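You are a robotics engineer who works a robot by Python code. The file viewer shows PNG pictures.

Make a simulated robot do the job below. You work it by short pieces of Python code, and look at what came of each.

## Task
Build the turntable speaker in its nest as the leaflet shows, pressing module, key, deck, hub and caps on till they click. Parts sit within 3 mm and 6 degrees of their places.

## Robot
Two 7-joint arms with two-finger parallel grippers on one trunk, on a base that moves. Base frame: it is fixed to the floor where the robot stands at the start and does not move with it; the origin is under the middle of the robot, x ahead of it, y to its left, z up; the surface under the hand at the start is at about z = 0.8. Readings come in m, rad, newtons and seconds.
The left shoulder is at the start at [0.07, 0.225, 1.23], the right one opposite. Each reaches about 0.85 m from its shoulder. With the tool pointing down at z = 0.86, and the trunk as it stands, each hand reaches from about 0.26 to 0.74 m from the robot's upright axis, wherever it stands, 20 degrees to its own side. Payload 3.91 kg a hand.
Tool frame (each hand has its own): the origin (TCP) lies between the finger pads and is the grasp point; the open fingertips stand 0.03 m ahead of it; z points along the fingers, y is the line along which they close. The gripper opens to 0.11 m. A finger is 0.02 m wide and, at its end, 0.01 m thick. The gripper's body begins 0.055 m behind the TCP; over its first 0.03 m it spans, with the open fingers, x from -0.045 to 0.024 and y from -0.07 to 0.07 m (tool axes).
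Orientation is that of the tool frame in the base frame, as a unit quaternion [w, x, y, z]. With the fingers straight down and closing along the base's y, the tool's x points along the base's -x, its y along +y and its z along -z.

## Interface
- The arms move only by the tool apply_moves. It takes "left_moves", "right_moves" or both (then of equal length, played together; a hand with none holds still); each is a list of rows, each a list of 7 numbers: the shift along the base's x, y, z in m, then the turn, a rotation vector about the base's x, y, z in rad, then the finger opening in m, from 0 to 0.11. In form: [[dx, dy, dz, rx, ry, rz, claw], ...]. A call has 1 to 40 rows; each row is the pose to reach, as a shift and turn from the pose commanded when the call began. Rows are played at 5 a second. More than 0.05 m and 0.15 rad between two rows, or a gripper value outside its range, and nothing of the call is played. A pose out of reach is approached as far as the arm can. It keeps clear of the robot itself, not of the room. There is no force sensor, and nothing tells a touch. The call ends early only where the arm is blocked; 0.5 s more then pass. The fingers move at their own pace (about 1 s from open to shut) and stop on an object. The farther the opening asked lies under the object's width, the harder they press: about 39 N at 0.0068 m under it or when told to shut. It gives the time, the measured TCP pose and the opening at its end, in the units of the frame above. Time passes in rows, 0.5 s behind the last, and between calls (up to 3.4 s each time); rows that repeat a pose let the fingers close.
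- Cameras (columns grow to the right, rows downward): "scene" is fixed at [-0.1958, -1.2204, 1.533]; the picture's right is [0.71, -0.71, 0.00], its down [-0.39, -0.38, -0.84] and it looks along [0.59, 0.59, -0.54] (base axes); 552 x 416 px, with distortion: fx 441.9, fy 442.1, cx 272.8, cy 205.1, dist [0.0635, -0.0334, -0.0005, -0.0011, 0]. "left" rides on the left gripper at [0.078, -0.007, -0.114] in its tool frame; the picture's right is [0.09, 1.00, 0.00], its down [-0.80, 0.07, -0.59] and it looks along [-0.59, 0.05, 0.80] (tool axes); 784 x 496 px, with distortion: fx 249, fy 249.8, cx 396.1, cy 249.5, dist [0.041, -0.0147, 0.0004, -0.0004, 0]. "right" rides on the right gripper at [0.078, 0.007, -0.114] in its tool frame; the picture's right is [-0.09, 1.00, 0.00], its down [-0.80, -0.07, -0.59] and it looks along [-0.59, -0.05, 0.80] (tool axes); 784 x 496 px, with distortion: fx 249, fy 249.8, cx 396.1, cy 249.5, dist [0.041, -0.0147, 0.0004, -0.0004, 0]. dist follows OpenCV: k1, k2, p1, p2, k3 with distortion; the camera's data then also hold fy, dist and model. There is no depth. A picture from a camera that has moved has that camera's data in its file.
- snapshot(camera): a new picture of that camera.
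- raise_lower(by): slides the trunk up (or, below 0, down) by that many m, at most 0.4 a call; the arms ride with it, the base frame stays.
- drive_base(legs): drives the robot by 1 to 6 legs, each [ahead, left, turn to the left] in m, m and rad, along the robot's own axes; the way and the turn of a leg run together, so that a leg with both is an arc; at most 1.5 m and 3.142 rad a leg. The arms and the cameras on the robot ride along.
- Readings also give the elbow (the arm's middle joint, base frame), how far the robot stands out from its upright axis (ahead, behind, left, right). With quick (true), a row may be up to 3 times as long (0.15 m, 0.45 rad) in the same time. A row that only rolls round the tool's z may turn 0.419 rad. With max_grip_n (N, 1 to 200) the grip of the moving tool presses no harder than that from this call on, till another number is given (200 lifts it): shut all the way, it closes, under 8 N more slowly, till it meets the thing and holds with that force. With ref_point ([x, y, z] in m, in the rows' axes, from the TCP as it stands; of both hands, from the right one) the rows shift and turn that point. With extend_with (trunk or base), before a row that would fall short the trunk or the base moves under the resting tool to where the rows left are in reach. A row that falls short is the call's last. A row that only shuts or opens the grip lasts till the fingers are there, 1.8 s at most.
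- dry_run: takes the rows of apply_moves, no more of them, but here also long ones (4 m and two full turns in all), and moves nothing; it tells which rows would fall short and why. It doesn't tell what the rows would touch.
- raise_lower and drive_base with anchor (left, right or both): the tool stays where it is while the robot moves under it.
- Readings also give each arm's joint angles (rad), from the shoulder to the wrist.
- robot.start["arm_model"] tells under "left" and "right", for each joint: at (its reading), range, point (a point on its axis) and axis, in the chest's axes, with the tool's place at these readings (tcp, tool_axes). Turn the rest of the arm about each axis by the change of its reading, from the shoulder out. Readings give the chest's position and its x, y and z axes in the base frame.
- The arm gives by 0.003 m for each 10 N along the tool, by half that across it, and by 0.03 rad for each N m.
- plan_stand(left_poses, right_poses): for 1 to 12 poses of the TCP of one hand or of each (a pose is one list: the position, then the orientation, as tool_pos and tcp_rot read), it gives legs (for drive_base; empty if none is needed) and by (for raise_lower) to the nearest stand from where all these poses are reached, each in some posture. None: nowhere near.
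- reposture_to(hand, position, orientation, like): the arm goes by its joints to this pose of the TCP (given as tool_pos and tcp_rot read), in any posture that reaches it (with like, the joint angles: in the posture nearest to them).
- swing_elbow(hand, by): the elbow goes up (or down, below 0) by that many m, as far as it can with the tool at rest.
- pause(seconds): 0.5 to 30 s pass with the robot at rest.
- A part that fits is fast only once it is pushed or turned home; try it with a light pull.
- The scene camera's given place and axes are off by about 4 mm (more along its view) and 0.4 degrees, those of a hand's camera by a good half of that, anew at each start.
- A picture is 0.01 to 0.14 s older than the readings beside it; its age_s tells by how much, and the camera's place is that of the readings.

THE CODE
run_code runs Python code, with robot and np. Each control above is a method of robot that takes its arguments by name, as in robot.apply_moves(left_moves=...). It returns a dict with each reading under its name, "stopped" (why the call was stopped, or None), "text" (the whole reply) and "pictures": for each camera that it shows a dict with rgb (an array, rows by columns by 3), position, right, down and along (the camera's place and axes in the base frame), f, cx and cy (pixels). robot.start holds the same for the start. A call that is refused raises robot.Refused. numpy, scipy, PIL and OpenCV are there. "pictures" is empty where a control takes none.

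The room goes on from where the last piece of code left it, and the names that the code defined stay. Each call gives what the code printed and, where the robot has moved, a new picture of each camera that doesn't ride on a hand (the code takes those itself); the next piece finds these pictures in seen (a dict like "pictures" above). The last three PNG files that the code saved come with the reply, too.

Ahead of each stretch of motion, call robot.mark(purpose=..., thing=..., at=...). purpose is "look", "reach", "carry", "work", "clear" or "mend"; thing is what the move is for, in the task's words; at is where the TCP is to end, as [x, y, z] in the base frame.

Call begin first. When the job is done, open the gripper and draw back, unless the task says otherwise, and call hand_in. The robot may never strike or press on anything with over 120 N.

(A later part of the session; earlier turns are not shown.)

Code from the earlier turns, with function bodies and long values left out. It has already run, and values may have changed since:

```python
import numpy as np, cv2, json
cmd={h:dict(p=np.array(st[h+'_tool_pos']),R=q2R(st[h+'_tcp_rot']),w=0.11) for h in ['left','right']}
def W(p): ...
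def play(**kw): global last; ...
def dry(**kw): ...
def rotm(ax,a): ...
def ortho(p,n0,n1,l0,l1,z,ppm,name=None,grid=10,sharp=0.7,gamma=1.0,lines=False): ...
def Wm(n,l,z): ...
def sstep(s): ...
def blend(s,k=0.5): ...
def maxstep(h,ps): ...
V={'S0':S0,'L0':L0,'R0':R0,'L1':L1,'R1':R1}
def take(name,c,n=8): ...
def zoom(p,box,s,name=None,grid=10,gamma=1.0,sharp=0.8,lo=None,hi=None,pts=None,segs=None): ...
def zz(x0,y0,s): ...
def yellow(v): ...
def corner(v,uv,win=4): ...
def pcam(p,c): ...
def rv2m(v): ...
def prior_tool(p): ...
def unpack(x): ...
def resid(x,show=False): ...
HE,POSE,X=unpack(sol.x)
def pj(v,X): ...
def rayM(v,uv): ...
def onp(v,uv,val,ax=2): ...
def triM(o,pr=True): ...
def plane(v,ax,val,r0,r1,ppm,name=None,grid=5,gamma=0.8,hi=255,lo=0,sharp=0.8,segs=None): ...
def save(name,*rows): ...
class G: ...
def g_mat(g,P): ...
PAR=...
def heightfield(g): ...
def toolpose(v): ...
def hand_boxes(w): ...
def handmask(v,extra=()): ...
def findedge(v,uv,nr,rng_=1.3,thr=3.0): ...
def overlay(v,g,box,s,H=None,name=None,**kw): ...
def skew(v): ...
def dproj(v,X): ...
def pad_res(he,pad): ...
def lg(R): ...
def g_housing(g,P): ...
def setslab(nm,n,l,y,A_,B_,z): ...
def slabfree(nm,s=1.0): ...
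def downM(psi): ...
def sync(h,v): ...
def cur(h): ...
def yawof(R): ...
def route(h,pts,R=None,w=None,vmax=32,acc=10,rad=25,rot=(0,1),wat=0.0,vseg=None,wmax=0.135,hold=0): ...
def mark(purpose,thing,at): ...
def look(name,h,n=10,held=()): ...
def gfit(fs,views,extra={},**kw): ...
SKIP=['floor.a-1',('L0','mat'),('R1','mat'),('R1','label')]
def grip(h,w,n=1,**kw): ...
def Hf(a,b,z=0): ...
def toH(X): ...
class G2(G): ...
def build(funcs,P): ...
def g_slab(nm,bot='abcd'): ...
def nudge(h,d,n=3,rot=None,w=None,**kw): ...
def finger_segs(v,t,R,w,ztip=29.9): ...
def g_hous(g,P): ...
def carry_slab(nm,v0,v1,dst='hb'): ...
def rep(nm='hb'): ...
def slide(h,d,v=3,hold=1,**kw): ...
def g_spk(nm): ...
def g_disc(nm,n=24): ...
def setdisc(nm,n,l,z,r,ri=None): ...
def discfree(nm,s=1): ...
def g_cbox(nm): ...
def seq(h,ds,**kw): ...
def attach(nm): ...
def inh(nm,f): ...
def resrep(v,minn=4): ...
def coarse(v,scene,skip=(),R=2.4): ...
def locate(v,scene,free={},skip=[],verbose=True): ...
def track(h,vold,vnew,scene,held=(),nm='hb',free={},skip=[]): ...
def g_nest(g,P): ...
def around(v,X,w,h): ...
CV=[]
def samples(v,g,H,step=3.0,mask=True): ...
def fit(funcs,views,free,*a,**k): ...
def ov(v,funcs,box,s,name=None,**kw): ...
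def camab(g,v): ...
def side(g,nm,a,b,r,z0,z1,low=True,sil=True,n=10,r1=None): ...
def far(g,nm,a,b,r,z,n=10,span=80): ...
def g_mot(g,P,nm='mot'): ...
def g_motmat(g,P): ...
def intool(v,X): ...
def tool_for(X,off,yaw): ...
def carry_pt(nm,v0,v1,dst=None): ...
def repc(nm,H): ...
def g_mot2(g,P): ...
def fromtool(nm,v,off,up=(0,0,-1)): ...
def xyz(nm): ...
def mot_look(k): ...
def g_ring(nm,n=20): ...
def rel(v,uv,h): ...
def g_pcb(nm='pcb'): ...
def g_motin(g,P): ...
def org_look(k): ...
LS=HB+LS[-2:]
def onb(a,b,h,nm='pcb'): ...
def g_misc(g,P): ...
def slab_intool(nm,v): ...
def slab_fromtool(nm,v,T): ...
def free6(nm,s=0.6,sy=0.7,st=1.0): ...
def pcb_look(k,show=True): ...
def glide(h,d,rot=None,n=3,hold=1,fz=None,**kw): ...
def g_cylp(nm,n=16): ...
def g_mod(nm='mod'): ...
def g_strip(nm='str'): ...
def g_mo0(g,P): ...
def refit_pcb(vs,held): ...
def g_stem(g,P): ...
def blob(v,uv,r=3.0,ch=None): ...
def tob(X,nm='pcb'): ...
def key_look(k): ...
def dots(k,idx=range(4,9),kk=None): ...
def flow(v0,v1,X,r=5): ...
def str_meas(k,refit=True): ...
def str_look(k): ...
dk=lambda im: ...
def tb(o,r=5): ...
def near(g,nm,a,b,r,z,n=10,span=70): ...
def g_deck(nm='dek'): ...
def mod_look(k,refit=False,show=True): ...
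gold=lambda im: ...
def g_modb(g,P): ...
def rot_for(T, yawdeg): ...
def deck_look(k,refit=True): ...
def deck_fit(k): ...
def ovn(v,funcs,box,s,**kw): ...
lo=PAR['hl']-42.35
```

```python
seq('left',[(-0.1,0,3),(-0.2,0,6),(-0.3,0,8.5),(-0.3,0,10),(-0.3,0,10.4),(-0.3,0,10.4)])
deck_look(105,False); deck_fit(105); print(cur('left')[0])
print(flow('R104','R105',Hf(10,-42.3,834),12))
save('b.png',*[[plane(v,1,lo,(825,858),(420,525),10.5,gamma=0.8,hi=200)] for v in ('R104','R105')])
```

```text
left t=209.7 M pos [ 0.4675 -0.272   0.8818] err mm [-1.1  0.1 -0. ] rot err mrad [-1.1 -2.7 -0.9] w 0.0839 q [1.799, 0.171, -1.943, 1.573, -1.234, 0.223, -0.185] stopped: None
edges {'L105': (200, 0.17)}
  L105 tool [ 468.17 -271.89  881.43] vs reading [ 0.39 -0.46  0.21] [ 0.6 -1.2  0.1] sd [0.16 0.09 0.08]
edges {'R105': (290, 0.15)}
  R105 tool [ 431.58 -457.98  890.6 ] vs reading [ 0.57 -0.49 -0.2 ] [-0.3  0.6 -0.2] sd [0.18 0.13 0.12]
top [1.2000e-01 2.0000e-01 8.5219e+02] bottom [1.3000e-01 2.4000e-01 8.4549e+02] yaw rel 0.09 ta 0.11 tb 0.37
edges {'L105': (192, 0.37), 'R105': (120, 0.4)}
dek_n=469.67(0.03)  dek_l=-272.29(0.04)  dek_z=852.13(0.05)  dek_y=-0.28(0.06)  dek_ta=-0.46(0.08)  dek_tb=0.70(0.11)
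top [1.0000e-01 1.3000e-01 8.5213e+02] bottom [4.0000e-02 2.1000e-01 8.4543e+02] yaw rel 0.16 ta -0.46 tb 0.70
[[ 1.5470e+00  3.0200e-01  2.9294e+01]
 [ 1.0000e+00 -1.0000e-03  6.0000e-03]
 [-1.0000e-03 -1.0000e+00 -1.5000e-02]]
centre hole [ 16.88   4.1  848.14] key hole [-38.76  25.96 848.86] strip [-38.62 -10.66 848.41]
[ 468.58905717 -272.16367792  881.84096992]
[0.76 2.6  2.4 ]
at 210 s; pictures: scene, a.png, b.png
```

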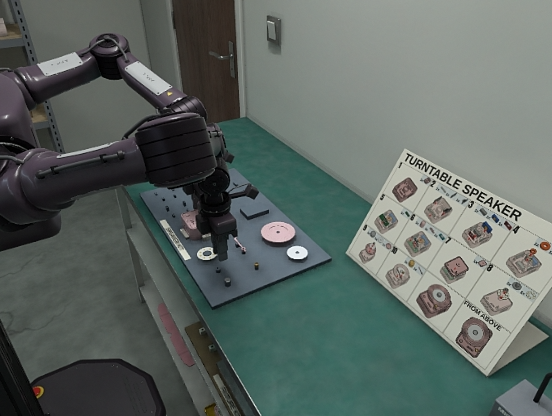

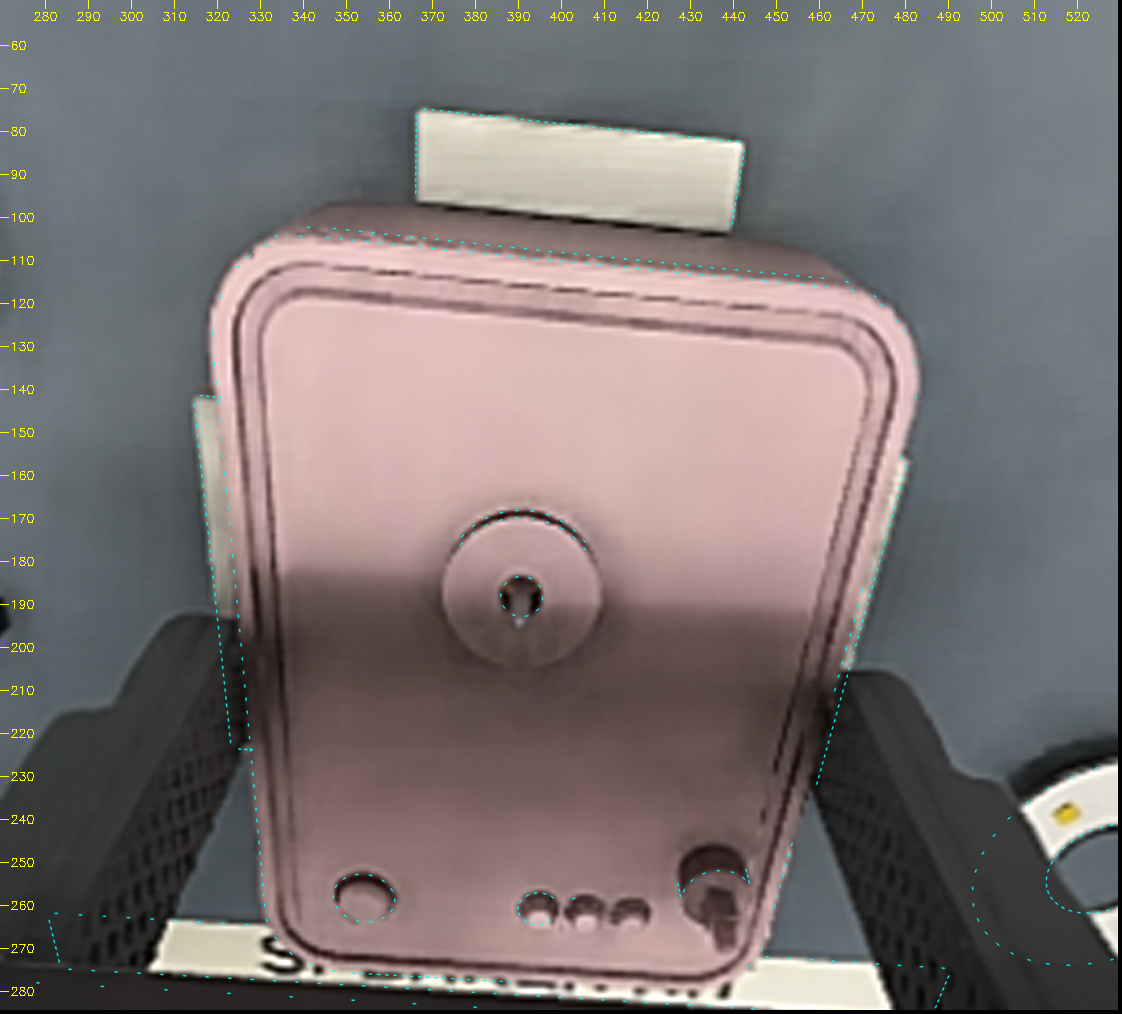

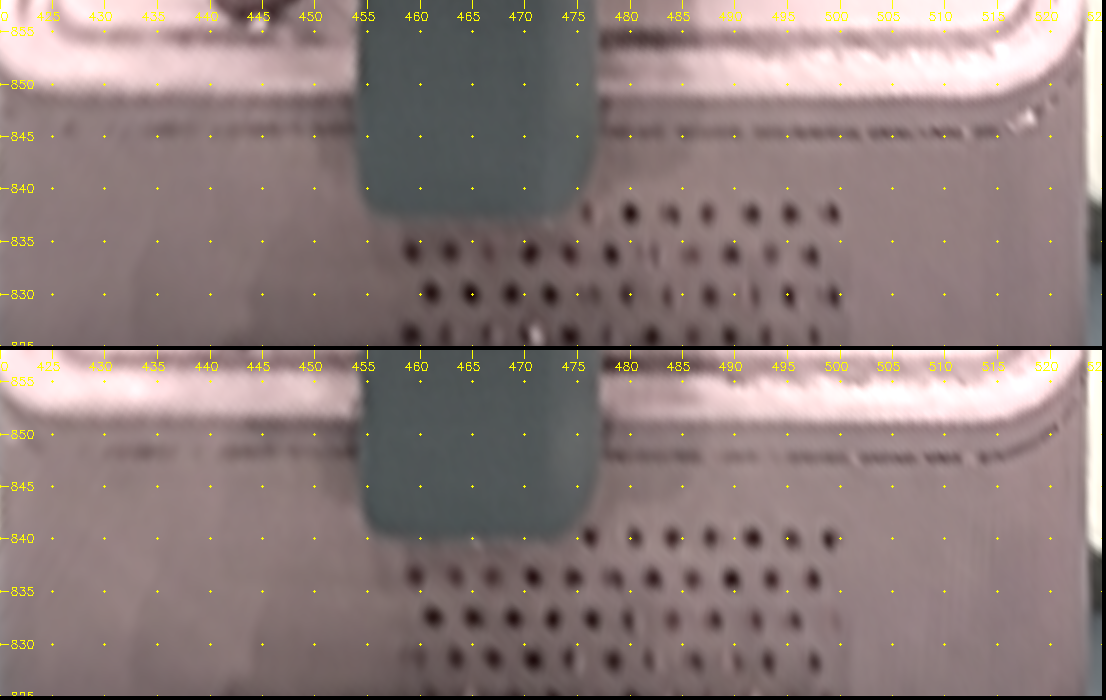

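```python
seq('left',[(0,-0.2,-1.3),(0,-0.2,-2.5),(0,-0.2,-2.7),(0,-0.2,-2.7)])
mark('clear','deck',[468,-272,905])
grip('left',97)
deck_look(106,False); PAR.update(dek_ta=0,dek_tb=0,dek_z=850); deck_fit(106)
Xh=[511.2,-87.2,816]
save('a.png',[zoom(V[v],around(v,Xh,48,44),8,gamma=0.9) for v in ['L28','L38','L39']],[zoom(V[v],around(v,Xh,48,44),8,gamma=0.9) for v in ['L94','L97','L106']])
Xl=[424.1,-387.8,820]
save('b.png',[zoom(V['R106'],around('R106',Xl,110,90),5.5,gamma=1.3),zoom(V['L106'],around('L106',Xl,100,90),5.5,gamma=1.3)],[zoom(V['L28'],around('L28',Xl,110,70),5.5,gamma=1.0),zoom(V['L79'],around('L79',Xl,100,70),5.5,gamma=1.0)])
```

```text
left t=210.6 M pos [ 0.4673 -0.2719  0.8801] err mm [-1.3  0.5  1. ] rot err mrad [-0.8 -4.7 -0.9] w 0.0839 q [1.822, 0.166, -1.967, 1.583, -1.21, 0.237, -0.169] stopped: None
left t=211.4 M pos [ 0.4673 -0.2719  0.8787] err mm [-1.3  0.5 -0.4] rot err mrad [-1.1 -2.7 -0.9] w 0.0971 q [1.82, 0.164, -1.967, 1.581, -1.211, 0.239, -0.171] stopped: None
edges {'L106': (202, 0.17)}
  L106 tool [ 467.42 -271.4   879.15] vs reading [-0.08  0.4   0.11] [ 1.7 -1.3  0.7] sd [0.15 0.09 0.09]
edges {'R106': (323, 0.18)}
  R106 tool [ 431.43 -457.9   890.3 ] vs reading [ 0.54 -0.43 -0.25] [-0.4  0.7 -0.1] sd [0.18 0.14 0.11]
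top [-6.1000e-01  7.5000e-01  8.4991e+02] bottom [-5.9000e-01  8.1000e-01  8.4321e+02] yaw rel 0.14 ta 0.17 tb 0.51
edges {'L106': (217, 0.33), 'R106': (99, 0.25)}
dek_n=469.29(0.03)  dek_l=-272.34(0.03)  dek_z=850.01(0.05)  dek_y=-0.21(0.06)  dek_ta=0.16(0.08)  dek_tb=0.33(0.12)
top [-2.8000e-01  8.0000e-02  8.5001e+02] bottom [-2.6000e-01  1.2000e-01  8.4331e+02] yaw rel 0.23 ta 0.16 tb 0.33
[[ 1.8930e+00  9.0900e-01  2.9136e+01]
 [ 1.0000e+00 -2.0000e-03 -3.0000e-03]
 [-2.0000e-03 -1.0000e+00 -6.0000e-03]]
centre hole [ 16.54   4.04 846.18] key hole [-39.13  25.84 846.15] strip [-38.94 -10.79 845.94]
at 211 s; pictures: scene, a.png, b.png
```

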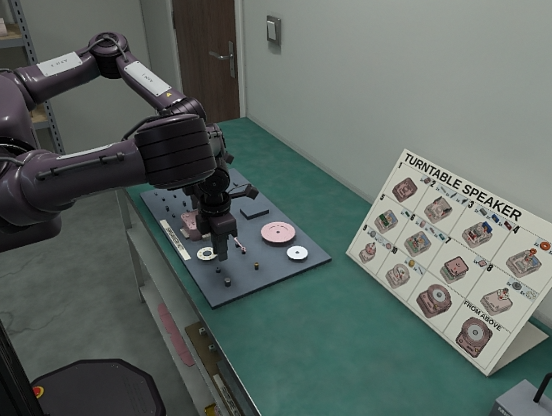

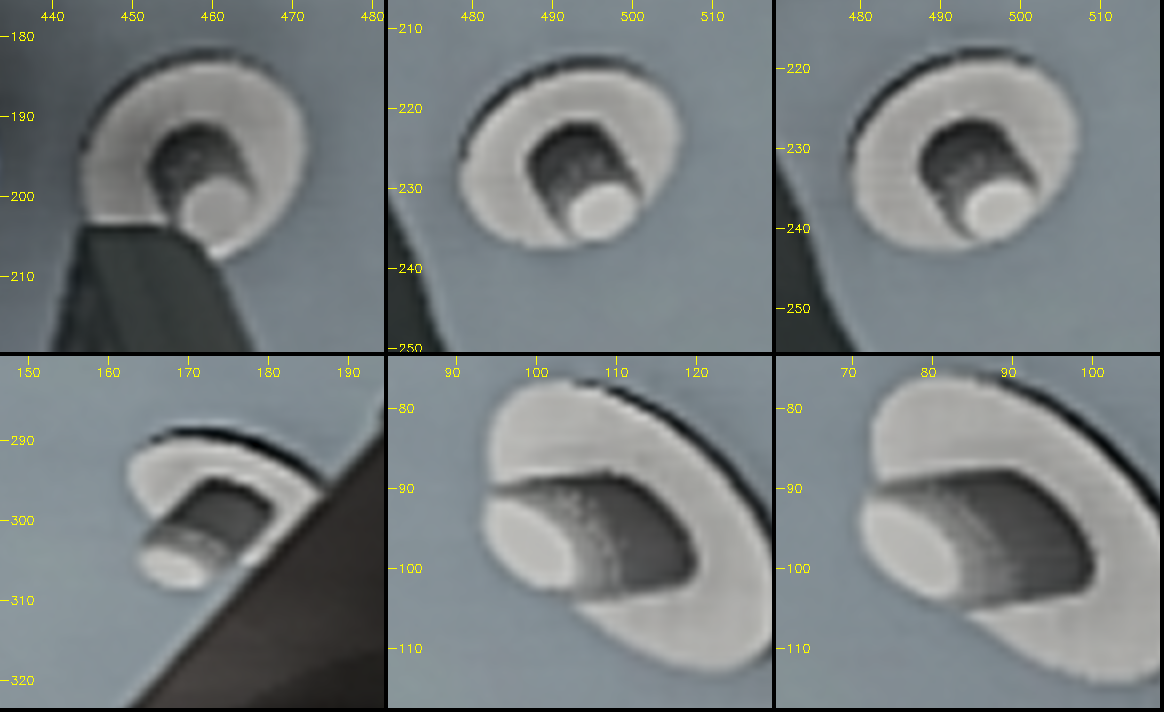

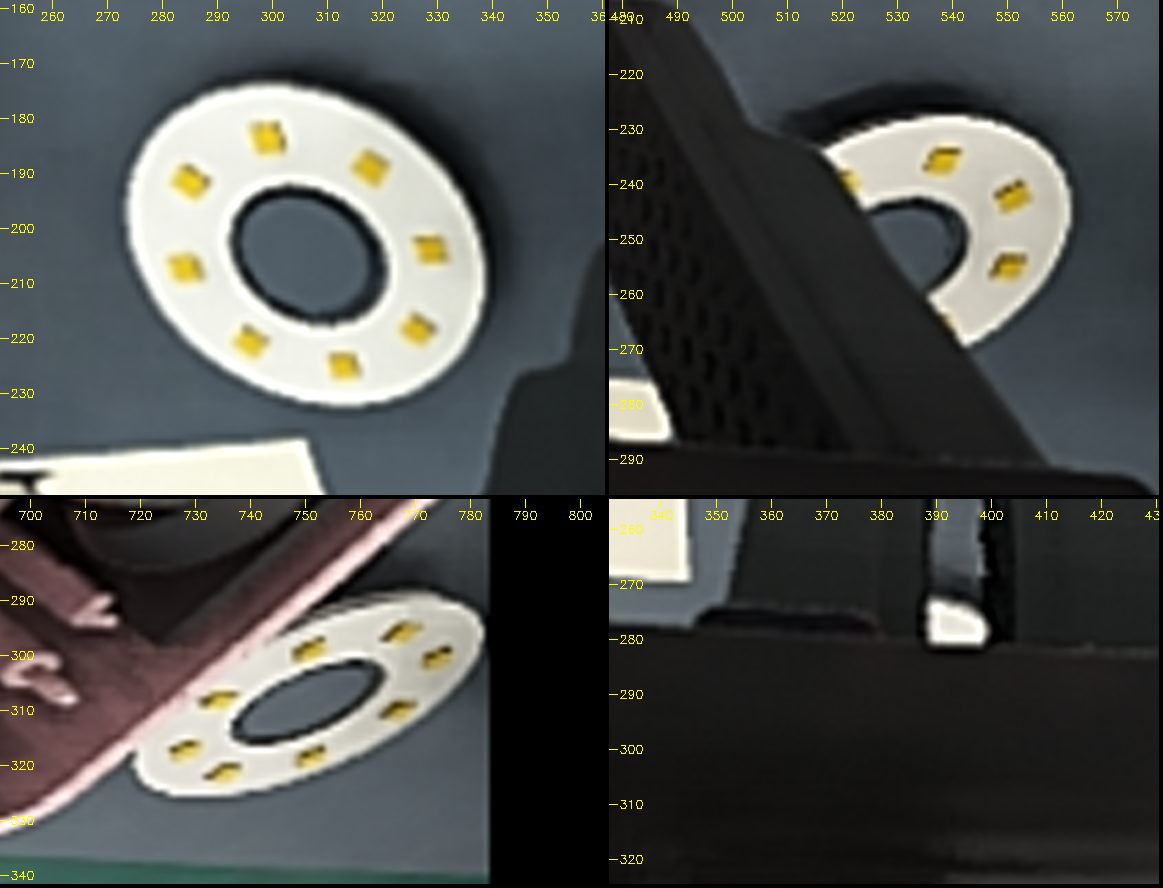

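```python
def g_hub(nm='hub'):
    def f(g,P):
        z=P[nm+'_z']; g.frame(P[nm+'_n'],P[nm+'_l'],0,P.get(nm+'_ta',0),P.get(nm+'_tb',0),z)
        g.arc(nm+'_fl',0,0,z,P['hb_r'],n=20); g.sol.append((nm,g.circ(0,0,P['hb_r'],z-0.3),None)); near(g,nm+'_flb',0,0,P['hb_r'],z-P['hb_t'],span=50,n=8)
        side(g,nm+'_peg',0,0,P['hb_p'],z,z+P['hb_h1'],n=8); g.arc(nm+'_top',0,0,z+P['hb_h'],P['hb_rt'],n=12)
        g.cyl(nm+'_peg',0,0,P['hb_p']-0.2,z+P['hb_h1'],edge=False); g.cyl(nm+'_top',0,0,P['hb_rt']-0.2,z+P['hb_h']-0.3,edge=False)
    return f
print(triM({'L28':(460.5,202),'L38':(496,233),'L97':(99,97.5)}))
PAR.update(hb_r=9.95,hb_t=1.8,hb_p=4.0,hb_h1=7,hb_h=10.3,hb_rt=3.0)
vs=['L28','L38','L39','L97','L106','L46','L56']
fit([g_hub()],vs,{k:0.8 for k in ['hub_n','hub_l','hub_z','hb_r','hb_t','hb_p','hb_h','hb_rt']},pose_free=[],rngs=(2,1.5,1,1))
save('a.png',[ov(v,[g_hub()],around(v,Xh,60,48),6,gamma=0.9) for v in ['L28','L38','L46']],[ov(v,[g_hub()],around(v,Xh,60,48),6,gamma=0.9) for v in ['L56','L97','L106']])
bst=[]
for v in V:
    if v in POSE and v[0] in 'LR':
        c=(np.array(Xl)-POSE[v][0])@POSE[v][1]; uv=pj(v,Xl); d=POSE[v][0]-Xl
        if c[2]>20 and 30<uv[0]<760 and 20<uv[1]<270: bst.append((round(np.degrees(np.arctan2(np.hypot(d[0],d[1]),d[2]))),v,np.round(uv),round(np.linalg.norm(d))))
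print(sorted(bst,key=lambda b:-b[0])[:12])
```

```text
[511.1 -87.2 820.9] {'L28': [-0.2, 0.1], 'L38': [0.0, 0.1], 'L97': [0.1, -0.2]}
[511.1091446  -87.21241639 820.94557136]
edges {'L28': (37, 0.19), 'L38': (49, 0.19), 'L39': (46, 0.26), 'L97': (53, 0.18), 'L106': (51, 0.18), 'L46': (36, 0.15), 'L56': (52, 0.15)}
hub_n=511.26(0.02)  hub_l=-87.30(0.03)  hub_z=811.50(0.04)  hb_r=9.95(0.02)  hb_t=1.78(0.07)  hb_p=4.11(0.03)  hb_h=9.25(0.06)  hb_rt=3.03(0.03)
[(62, 'L22', array([757., 247.]), 320), (61, 'L21', array([745., 243.]), 323), (57, 'L15', array([689., 239.]), 284), (57, 'L16', array([689., 239.]), 282), (55, 'L14', array([674., 232.]), 289), (50, 'L19', array([563., 268.]), 264), (50, 'L20', array([564., 268.]), 264), (49, 'L17', array([555., 261.]), 270), (49, 'L18', array([558., 260.]), 271), (46, 'R1', array([666., 147.]), 534), (45, 'L72', array([579., 217.]), 241), (45, 'L73', array([580., 217.]), 239)]
at 211 s; pictures: a.png
```

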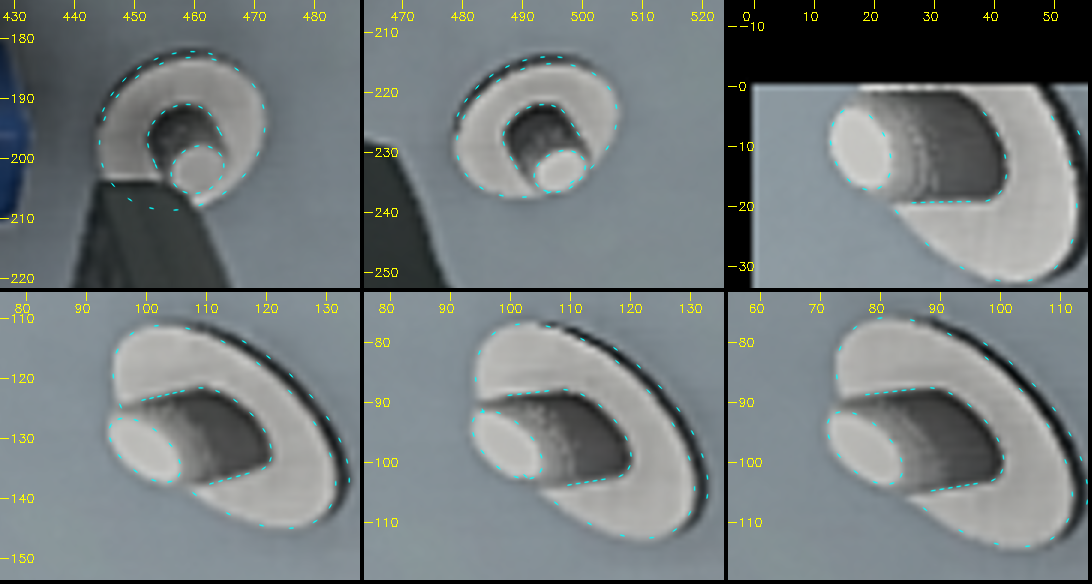

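```python
PAR['hb_h1']=6.6
save('a.png',[zoom(V[v],around(v,Xl,76,60),7.5,gamma=0.6) for v in ['L21','L16']],[zoom(V[v],around(v,Xl,76,60),7.5,gamma=0.6) for v in ['L19','L73']])
```

```text
at 211 s; pictures: a.png
```

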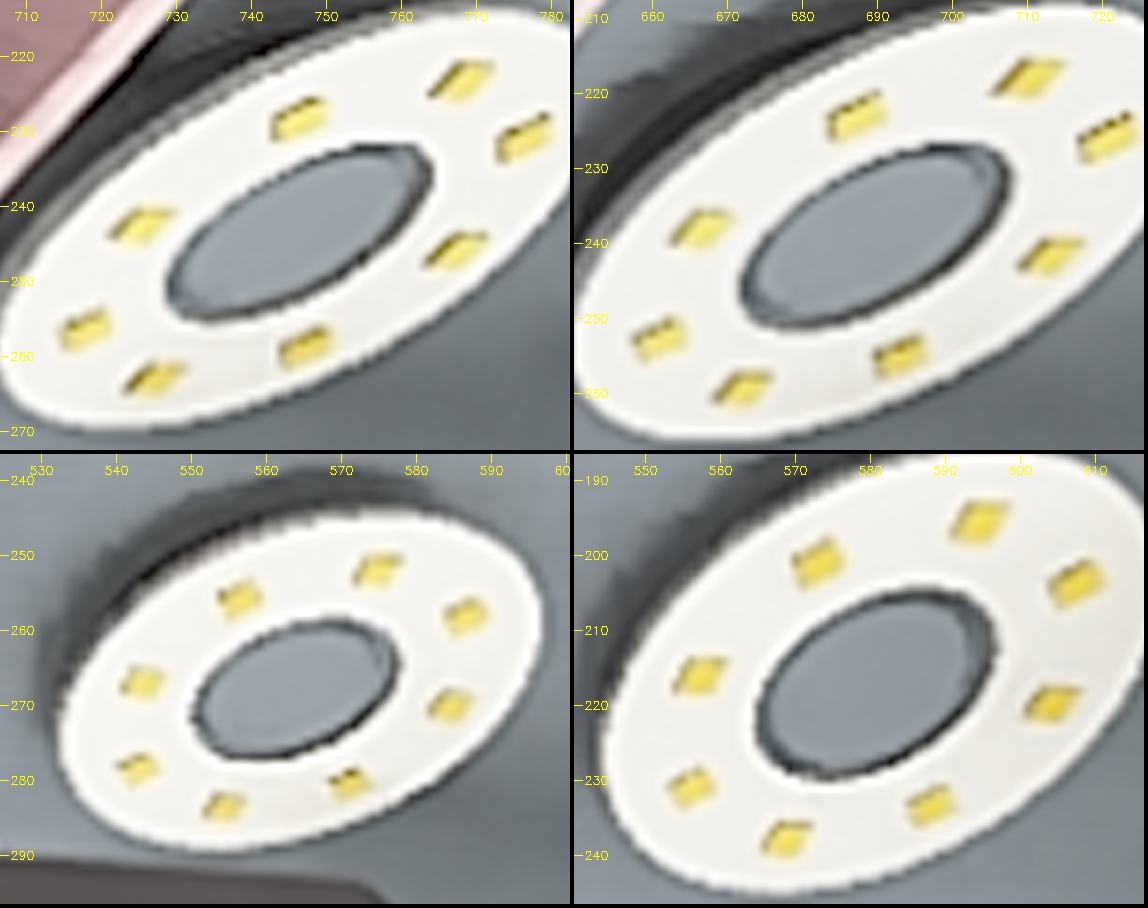

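```python
PAR.update(dek_ta=0,dek_tb=0); DEK1={k:PAR[k] for k in PAR if k.startswith('dek_')}
sync('left','L106'); sync('right','R106')
p0=cur('left')[0]; tl=xyz('hub')+[0,0.1,1.4+32.2]
pl=route('left',[[p0[0],p0[1],903],[tl[0],tl[1],892],tl],180,w=20,wat=0.3,rad=[9,28],vseg=[12,34,11],hold=2)
tr=xyz('led')+[0,0,-1.8+32.2]; q0=cur('right')[0]
pr=route('right',[[tr[0],tr[1],q0[2]-6],tr],180,w=62,rad=[24],vseg=[24,10],hold=2)
pr=[(cmd['right']['p'],cmd['right']['R'],cmd['right']['w'])]*(len(pl)-len(pr))+pr
print(len(pl),[int(np.linalg.norm((a[0]-b[0])[:2])*1000) for a,b in zip(pl,pr)]); dry(left=pl,right=pr)
```

```text
15 [189, 190, 206, 232, 263, 288, 306, 317, 317, 313, 312, 312, 312, 312, 312]
every row is in reach
at 211 s; pictures: scene
```

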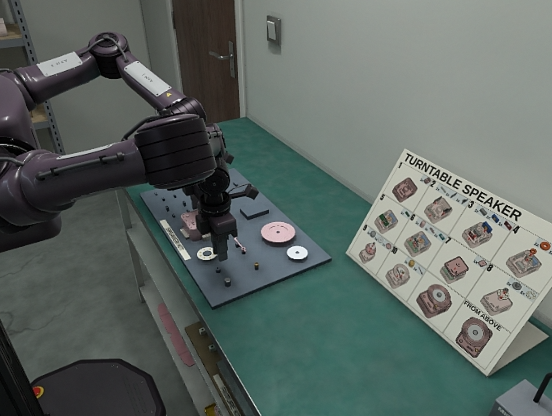

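```python
pr=[(a,b,0.062 if i>=3 else c) for i,(a,b,c) in enumerate(pr)]
mark('reach','LED ring and hub',tr); play(left=pl,right=pr)
PAR['led_H']=1.7
g_dk=g_deck()
def g_led(g,P): g_disc('led')(g,P)
g_stand=LS[-2]
OUT=[g_nest,g_mat,g_dk]
def loc(v,sc,free={},skip=[],**kw):
    CV[:]=[v]; coarse(v,sc,SKIP+skip); fit(sc,[v],free,skip=SKIP+skip,rngs=(1.3,1,0.9),**kw)
def g_body(g,P):
    g.frame(P['dek_n'],P['dek_l'],P['dek_y']); g.sol.append(('body',g.rr('body',55.5,42.3,12.5,P['dek_z']-0.5,edge=False),None))
look('L107','left'); look('R107','right')
loc('L107',OUT+[g_stand,g_hub()]); print(intool('L107',xyz('hub')))
loc('R107',OUT+[g_led]); print(intool('R107',xyz('led')))
save('a.png',[ov('L107',OUT+[g_stand,g_hub()],(330,100,784,320),2.6)],[ov('L107',[g_hub()],(355,180,435,240),7)])
save('b.png',[ov('R107',OUT+[g_led],(0,0,520,300),2.3)],[ov('R107',[g_led],(320,160,470,270),5)])
```

```text
left t=215.1 M pos [ 0.5106 -0.0878  0.8455] err mm [-0.6 -0.5  0.4] rot err mrad [ 1.7  2.2 -6.8] w 0.02 q [1.829, 0.572, -2.138, 1.611, -1.141, 0.195, -0.562] stopped: None
right t=215.1 M pos [ 0.4245 -0.3867  0.8506] err mm [ 0.4  1.1 -0.5] rot err mrad [-2.  -0.3 -4.8] w 0.0623 q [1.892, 0.499, -2.138, 1.934, -1.096, 0.12, -0.178] stopped: None
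edges {'L107': (213, 0.21)}
  L107 tool [511.56 -87.68 846.19] vs reading [ 0.51 -0.01  0.74] [ 0.9 -0.6  0.1] sd [0.16 0.12 0.1 ]
[-0.24 -0.26 34.69]
edges {'R107': (362, 0.3)}
  R107 tool [ 425.56 -386.19  850.52] vs reading [0.49 0.21 0.36] [-0.2  0.7 -0.7] sd [0.11 0.08 0.05]
[-1.34  1.54 29.88]
at 215 s; pictures: scene, a.png, b.png
```

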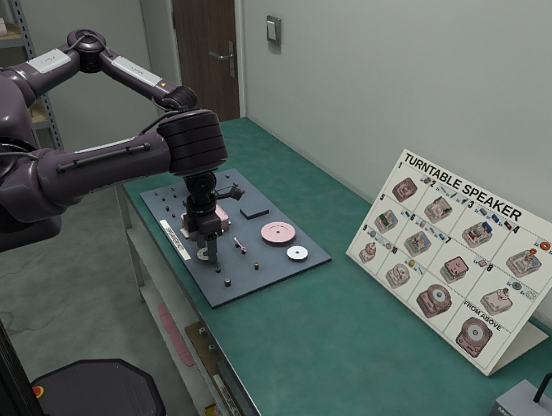

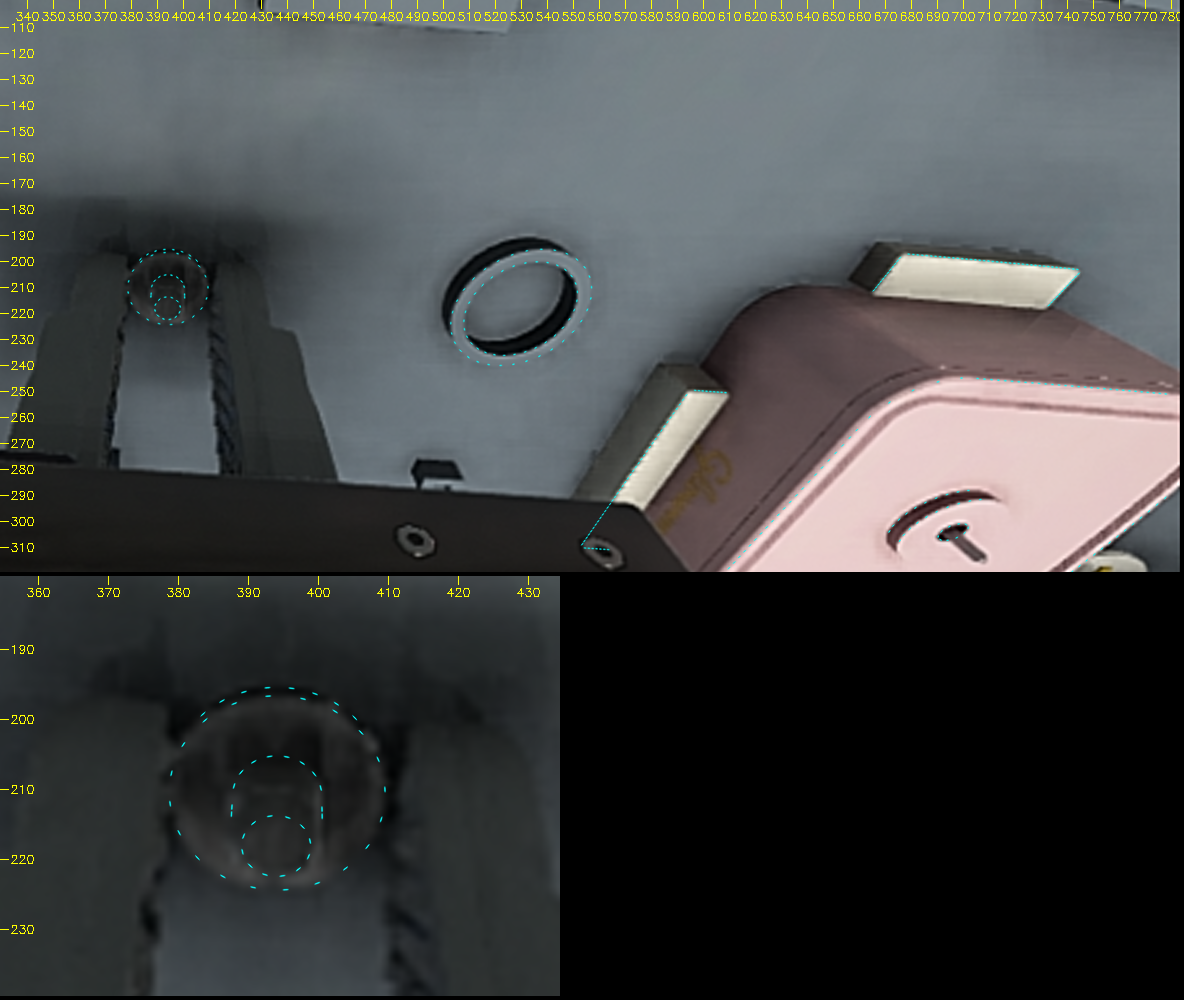

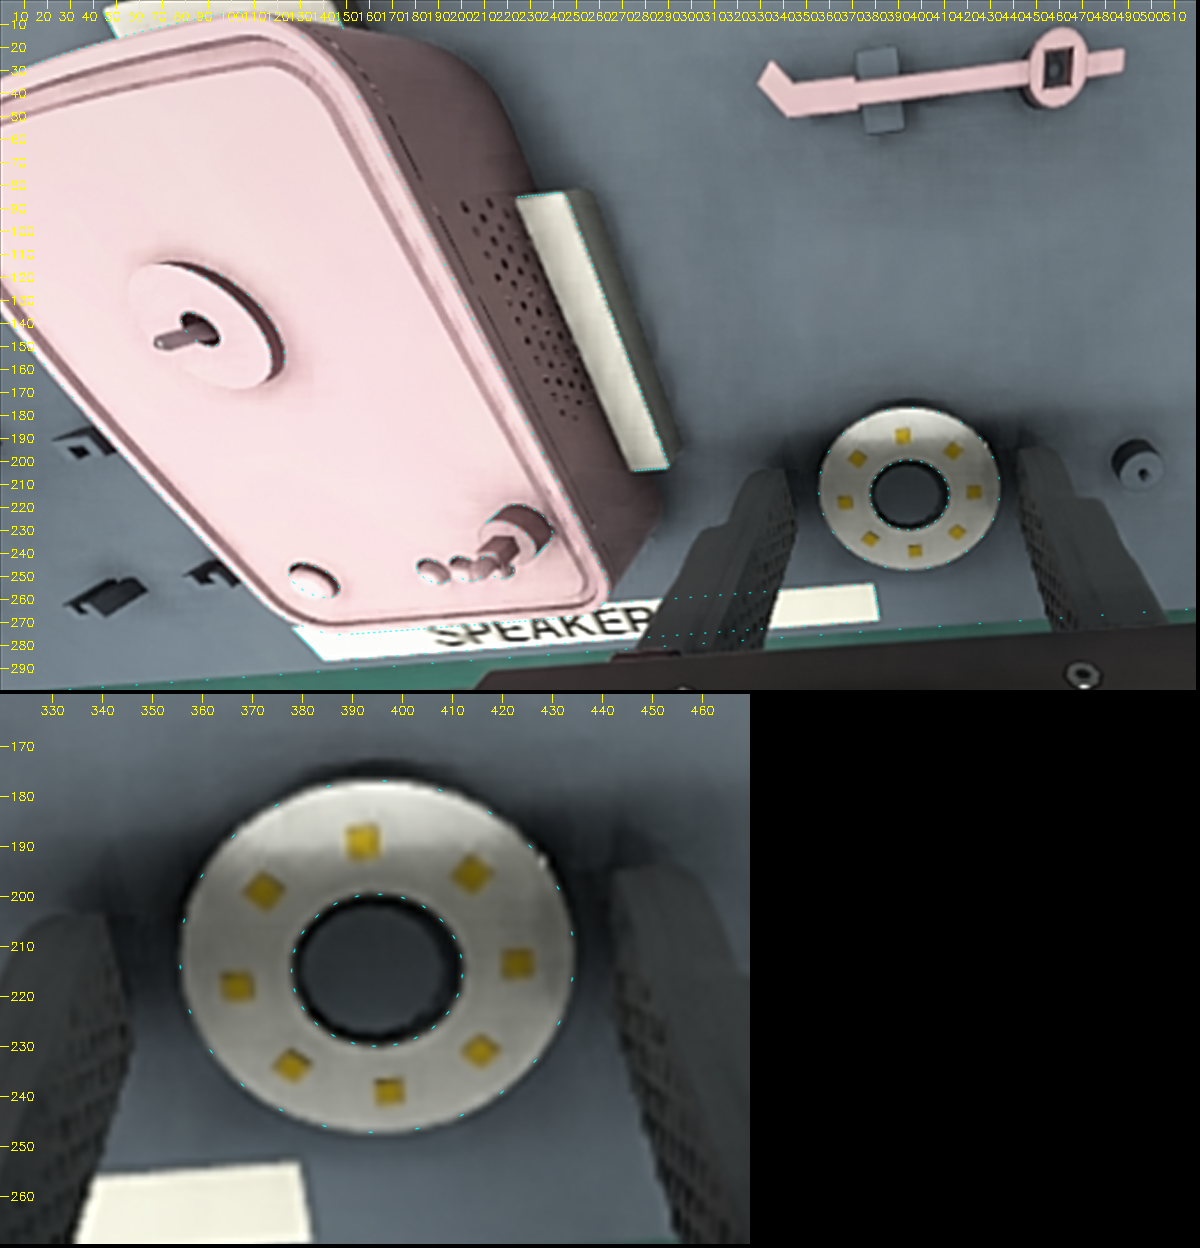

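```python
def tgtrow(h,d=(0,0,0),w=None): return (cmd[h]['p']+W(np.array(d,float)/1000),cmd[h]['R'],cmd[h]['w'] if w is None else w/1000)
play(left=[tgtrow('left',(0,0.2,-1.2))]*3,right=[tgtrow('right',(-0.7,-1.0,0.1))]*3)
look('L108','left'); look('R108','right')
loc('L108',OUT+[g_stand,g_hub()]); a=intool('L108',xyz('hub')); print(a)
loc('R108',OUT+[g_led]); b=intool('R108',xyz('led')); print(b)
if 32.4<a[2]<34.2 and abs(a[1])<1 and 29.0<b[2]<30.4 and abs(b[1]-0.1)<0.8 and abs(b[0])<1.2:
    play(left=[tgtrow('left',w=0)],right=[tgtrow('right',w=40)],max_grip_n=25)
    look('L109','left'); look('R109','right')
    loc('L109',OUT+[g_stand]); fit([g_hub()],['L109'],{'hub_n':0.5,'hub_l':0.7},pose_free=[],thr=1.5); print(intool('L109',xyz('hub')))
    loc('R109',OUT); fit([g_led],['R109'],{'led_n':0.5,'led_l':0.7,'led_z':0.2},pose_free=[]); print(intool('R109',xyz('led')))
    save('a.png',[ov('L109',[g_hub()],(365,185,425,240),8,gamma=0.6,hi=120),ov('R109',[g_led],(335,165,455,260),5)])
```

```text
left t=215.8 M pos [ 0.5117 -0.0881  0.8455] err mm [ 0.4 -1.1  1.6] rot err mrad [ 1.7  2.2 -6.8] w 0.02 q [1.826, 0.571, -2.138, 1.611, -1.138, 0.192, -0.562] stopped: None
right t=215.8 M pos [ 0.4223 -0.3869  0.851 ] err mm [-1.1  1.9 -0.2] rot err mrad [-2.  -0.3 -4.8] w 0.0623 q [1.894, 0.503, -2.136, 1.943, -1.098, 0.119, -0.175] stopped: None
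edges {'L108': (209, 0.24)}
  L108 tool [511.33 -87.97 844.45] vs reading [-0.23 -0.16 -1.12] [ 1.6 -0.9 -1.3] sd [0.16 0.13 0.1 ]
[-1.000e-02 -5.500e-01  3.295e+01]
edges {'R108': (353, 0.26)}
  R108 tool [ 423.76 -386.85  850.95] vs reading [ 0.44 -0.18  0.3 ] [-0.2  1.6 -0. ] sd [0.11 0.08 0.05]
[ 0.46  0.87 30.29]
left t=217.3 M pos [ 0.5112 -0.0874  0.8446] err mm [-0.1 -0.4  0.7] rot err mrad [ 2.   0.3 -4.8] w 0.007 q [1.826, 0.574, -2.138, 1.609, -1.136, 0.194, -0.565] stopped: None
right t=217.3 M pos [ 0.4223 -0.3873  0.8507] err mm [-1.1  1.5 -0.5] rot err mrad [-4.7  5.4  5.4] w 0.049 q [1.894, 0.503, -2.138, 1.939, -1.098, 0.122, -0.185] stopped: None
edges {'L109': (172, 0.2)}
  L109 tool [511.87 -87.65 844.86] vs reading [ 0.46 -0.14  0.26] [ 0.3 -0.8 -0.8] sd [0.18 0.13 0.1 ]
edges {'L109': (11, 0.46)}
hub_n=511.02(0.14)  hub_l=-87.72(0.48)
[-0.85  0.09 33.36]
edges {'R109': (301, 0.3)}
  R109 tool [ 423.79 -387.26  850.72] vs reading [ 0.87 -0.39  0.07] [ 0.6  1.3 -0.8] sd [0.13 0.09 0.05]
edges {'R109': (40, 0.12)}
led_n=423.32(0.10)  led_l=-387.15(0.06)  led_z=820.79(0.17)
[-0.29 -0.21 29.93]
at 217 s; pictures: scene, a.png
```

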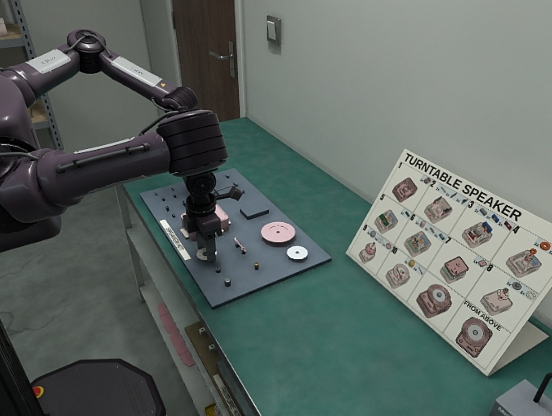

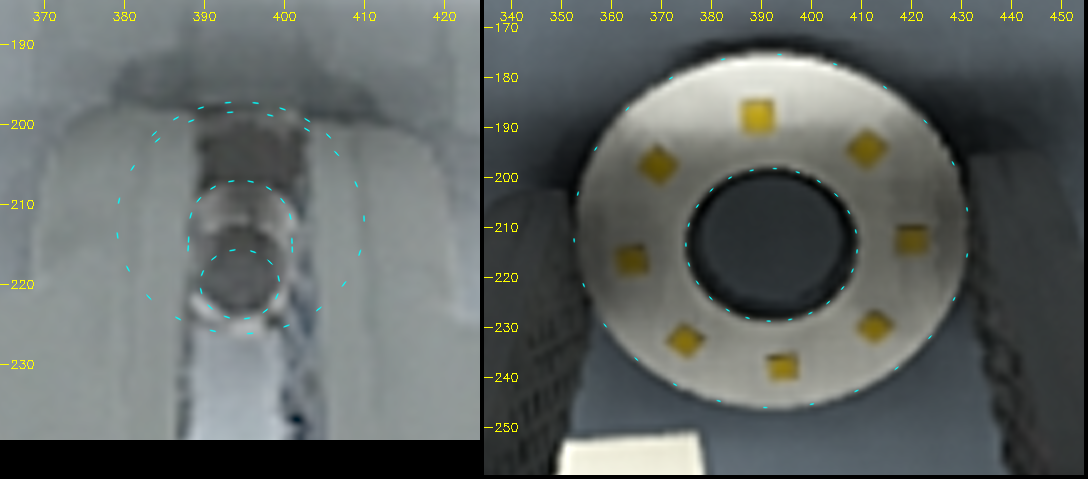

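```python
HUBT=np.array([-0.6,0.1,33.36]); LEDT=intool('R109',xyz('led'))
def ond(a,b,h): return onb(a,b,h,'dek')
BOSS=ond(PAR['dk_ba'],PAR['dk_bb'],0); print(BOSS)
tgt=tool_for(BOSS+[0,0,7.0],LEDT,180); q0=cur('right')[0]
mark('carry','LED ring',tgt-[0,0,4.5])
p=route('right',[[q0[0],q0[1],910],[tgt[0],tgt[1],910],tgt],180,rad=[20,14],vseg=[14,28,9],acc=8,hold=2)
print(len(p)); play(right=p)
def g_ledr(g,P): g_ring('led')(g,P)
def led_look(k):
    L,R='L%d'%k,'R%d'%k
    look(R,'right',held=[(-26,26,-26,26,28,33)]); loc(R,OUT+[g_stand]); V[R]['held']=()
    look(L,'left'); loc(L,OUT+[g_stand],verbose=False)
    fromtool('led',R,LEDT); print(np.round(tob(xyz('led'),'dek'),2))
    fit([g_led],[L,R],{'led_n':0.4,'led_l':0.4,'led_z':0.5,'led_ta':1,'led_tb':1},pose_free=[],occl=False,rngs=(1.8,1.3,1)); print(np.round(tob(xyz('led'),'dek'),2),'boss',round(PAR['dk_ba'],2),round(PAR['dk_bb'],2))
    save('a.png',[ovn(R,[g_led,g_dk],(320,140,470,290),5),ovn(L,[g_led,g_dk],(660,270,784,340),3.4)])
led_look(110)
```

```text
[ 486.12646032 -268.53164546  850.01124938]
15
right t=220.4 M pos [ 0.4866 -0.2663  0.8879] err mm [0.2 2.4 1. ] rot err mrad [-4.7  5.4  5.4] w 0.049 q [1.878, 0.098, -2.044, 1.494, -1.155, 0.339, -0.176] stopped: None
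edges {'R110': (197, 0.2)}
  R110 tool [ 487.44 -267.16  886.65] vs reading [ 0.73 -0.72 -0.51] [ 0.4 -0.7 -0.6] sd [0.17 0.11 0.1 ]
[17.68  5.33  6.71]
edges {'L110': (7, 0.14), 'R110': (40, 0.19)}
led_n=486.86(0.07)  led_l=-267.10(0.06)  led_z=856.47(0.12)  led_ta=0.25(0.28)  led_tb=0.27(0.39)
[17.55  5.3   6.46] boss 16.82 3.87
at 220 s; pictures: scene, a.png
```

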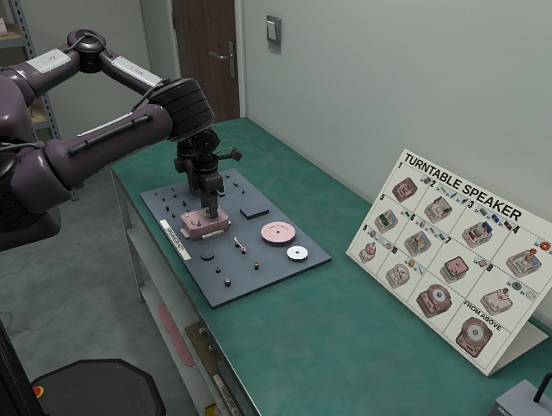

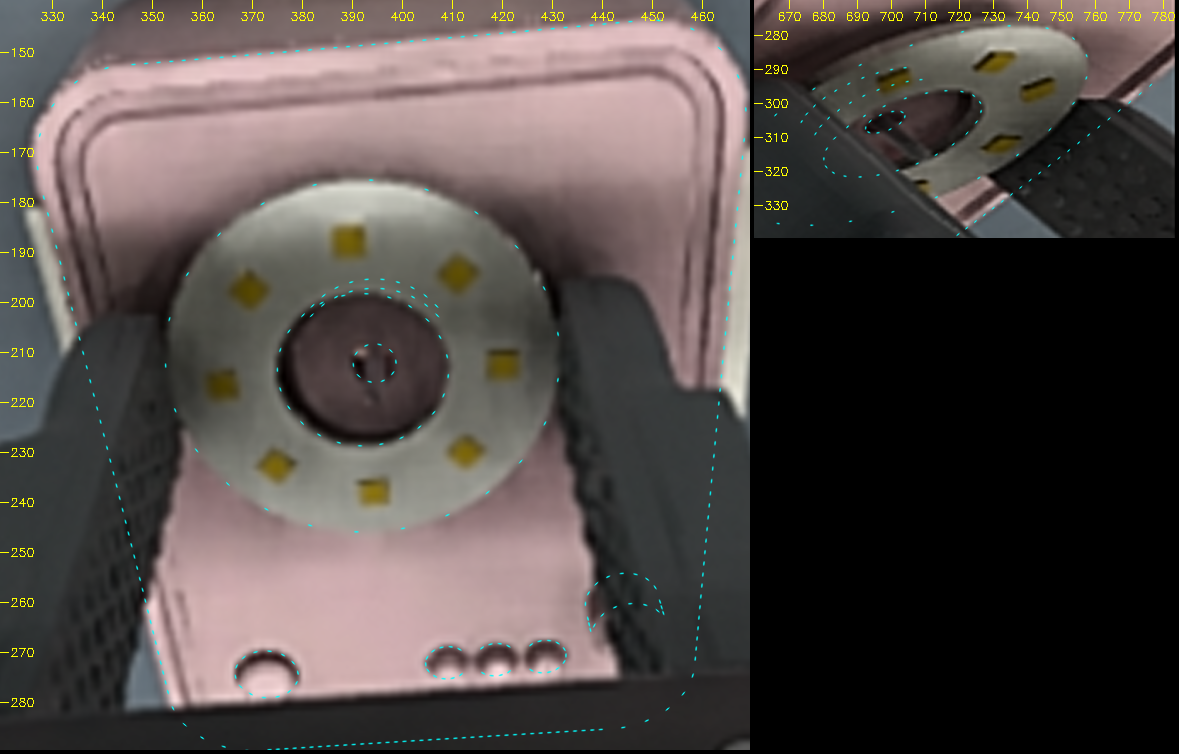

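```python
LEDT=intool('R110',xyz('led'))
nudge('right',[-0.6,-1.15,-1.0],4)
led_look(111)
```

```text
right t=221.3 M pos [ 0.4852 -0.2678  0.8861] err mm [-0.7  2.1  0.2] rot err mrad [-4.7  5.4  5.4] w 0.049 q [1.876, 0.103, -2.046, 1.501, -1.154, 0.335, -0.176] stopped: None
edges {'R111': (199, 0.2)}
  R111 tool [ 486.41 -268.48  885.11] vs reading [ 1.21 -0.74 -0.98] [ 0.1 -0.8 -1. ] sd [0.17 0.11 0.1 ]
[16.53  3.97  4.92]
edges {'L111': (8, 0.12), 'R111': (40, 0.29)}
led_n=485.83(0.07)  led_l=-268.41(0.07)  led_z=854.97(0.11)  led_ta=0.36(0.27)  led_tb=0.17(0.30)
[16.53  3.99  4.96] boss 16.82 3.87
at 221 s; pictures: scene, a.png
```

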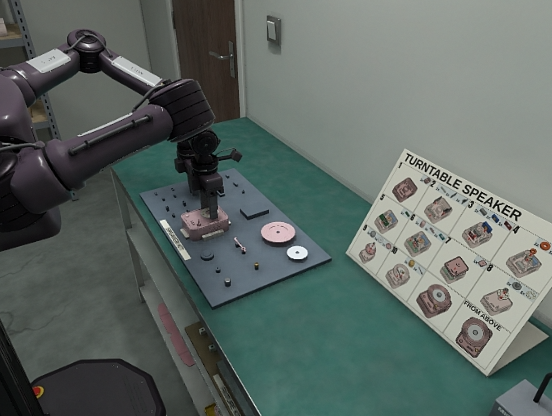

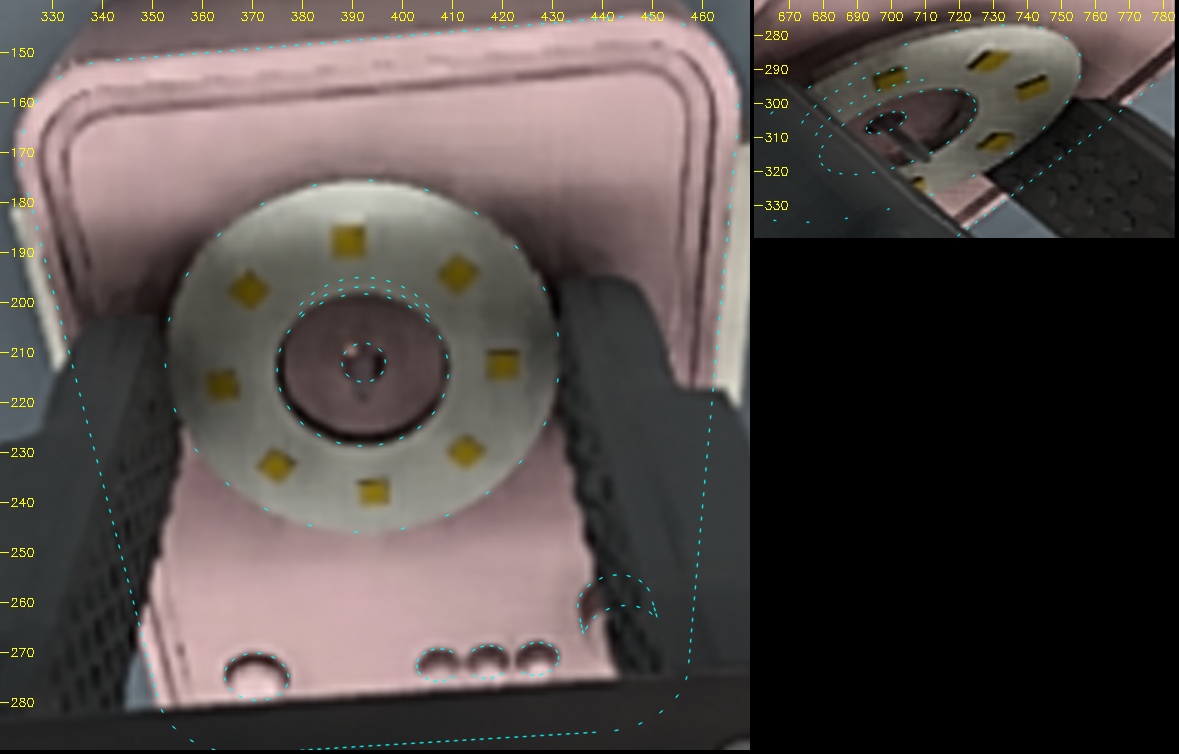

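```python
seq('right',[(0.25,-0.1,-0.5),(0.25,-0.1,-1.3),(0.25,-0.1,-1.9),(0.25,-0.1,-1.9)])
led_look(112); print(toolpose('R112')[0][2]-32.2-PAR['dek_z'])
```

```text
right t=222.2 M pos [ 0.4861 -0.2679  0.8855] err mm [0.1 2.1 1.5] rot err mrad [-4.7  5.4  5.4] w 0.049 q [1.874, 0.103, -2.046, 1.497, -1.152, 0.333, -0.176] stopped: None
edges {'R112': (196, 0.21)}
  R112 tool [ 487.03 -268.58  884.44] vs reading [ 0.51 -0.59 -0.76] [-0.2 -0.4 -0.8] sd [0.17 0.11 0.11]
[17.14  3.87  4.25]
edges {'L112': (8, 0.13), 'R112': (40, 0.34)}
led_n=486.37(0.07)  led_l=-268.52(0.07)  led_z=854.38(0.11)  led_ta=0.32(0.27)  led_tb=0.18(0.30)
[17.07  3.89  4.36] boss 16.82 3.87
2.2325983641740095
at 222 s; pictures: scene, a.png
```

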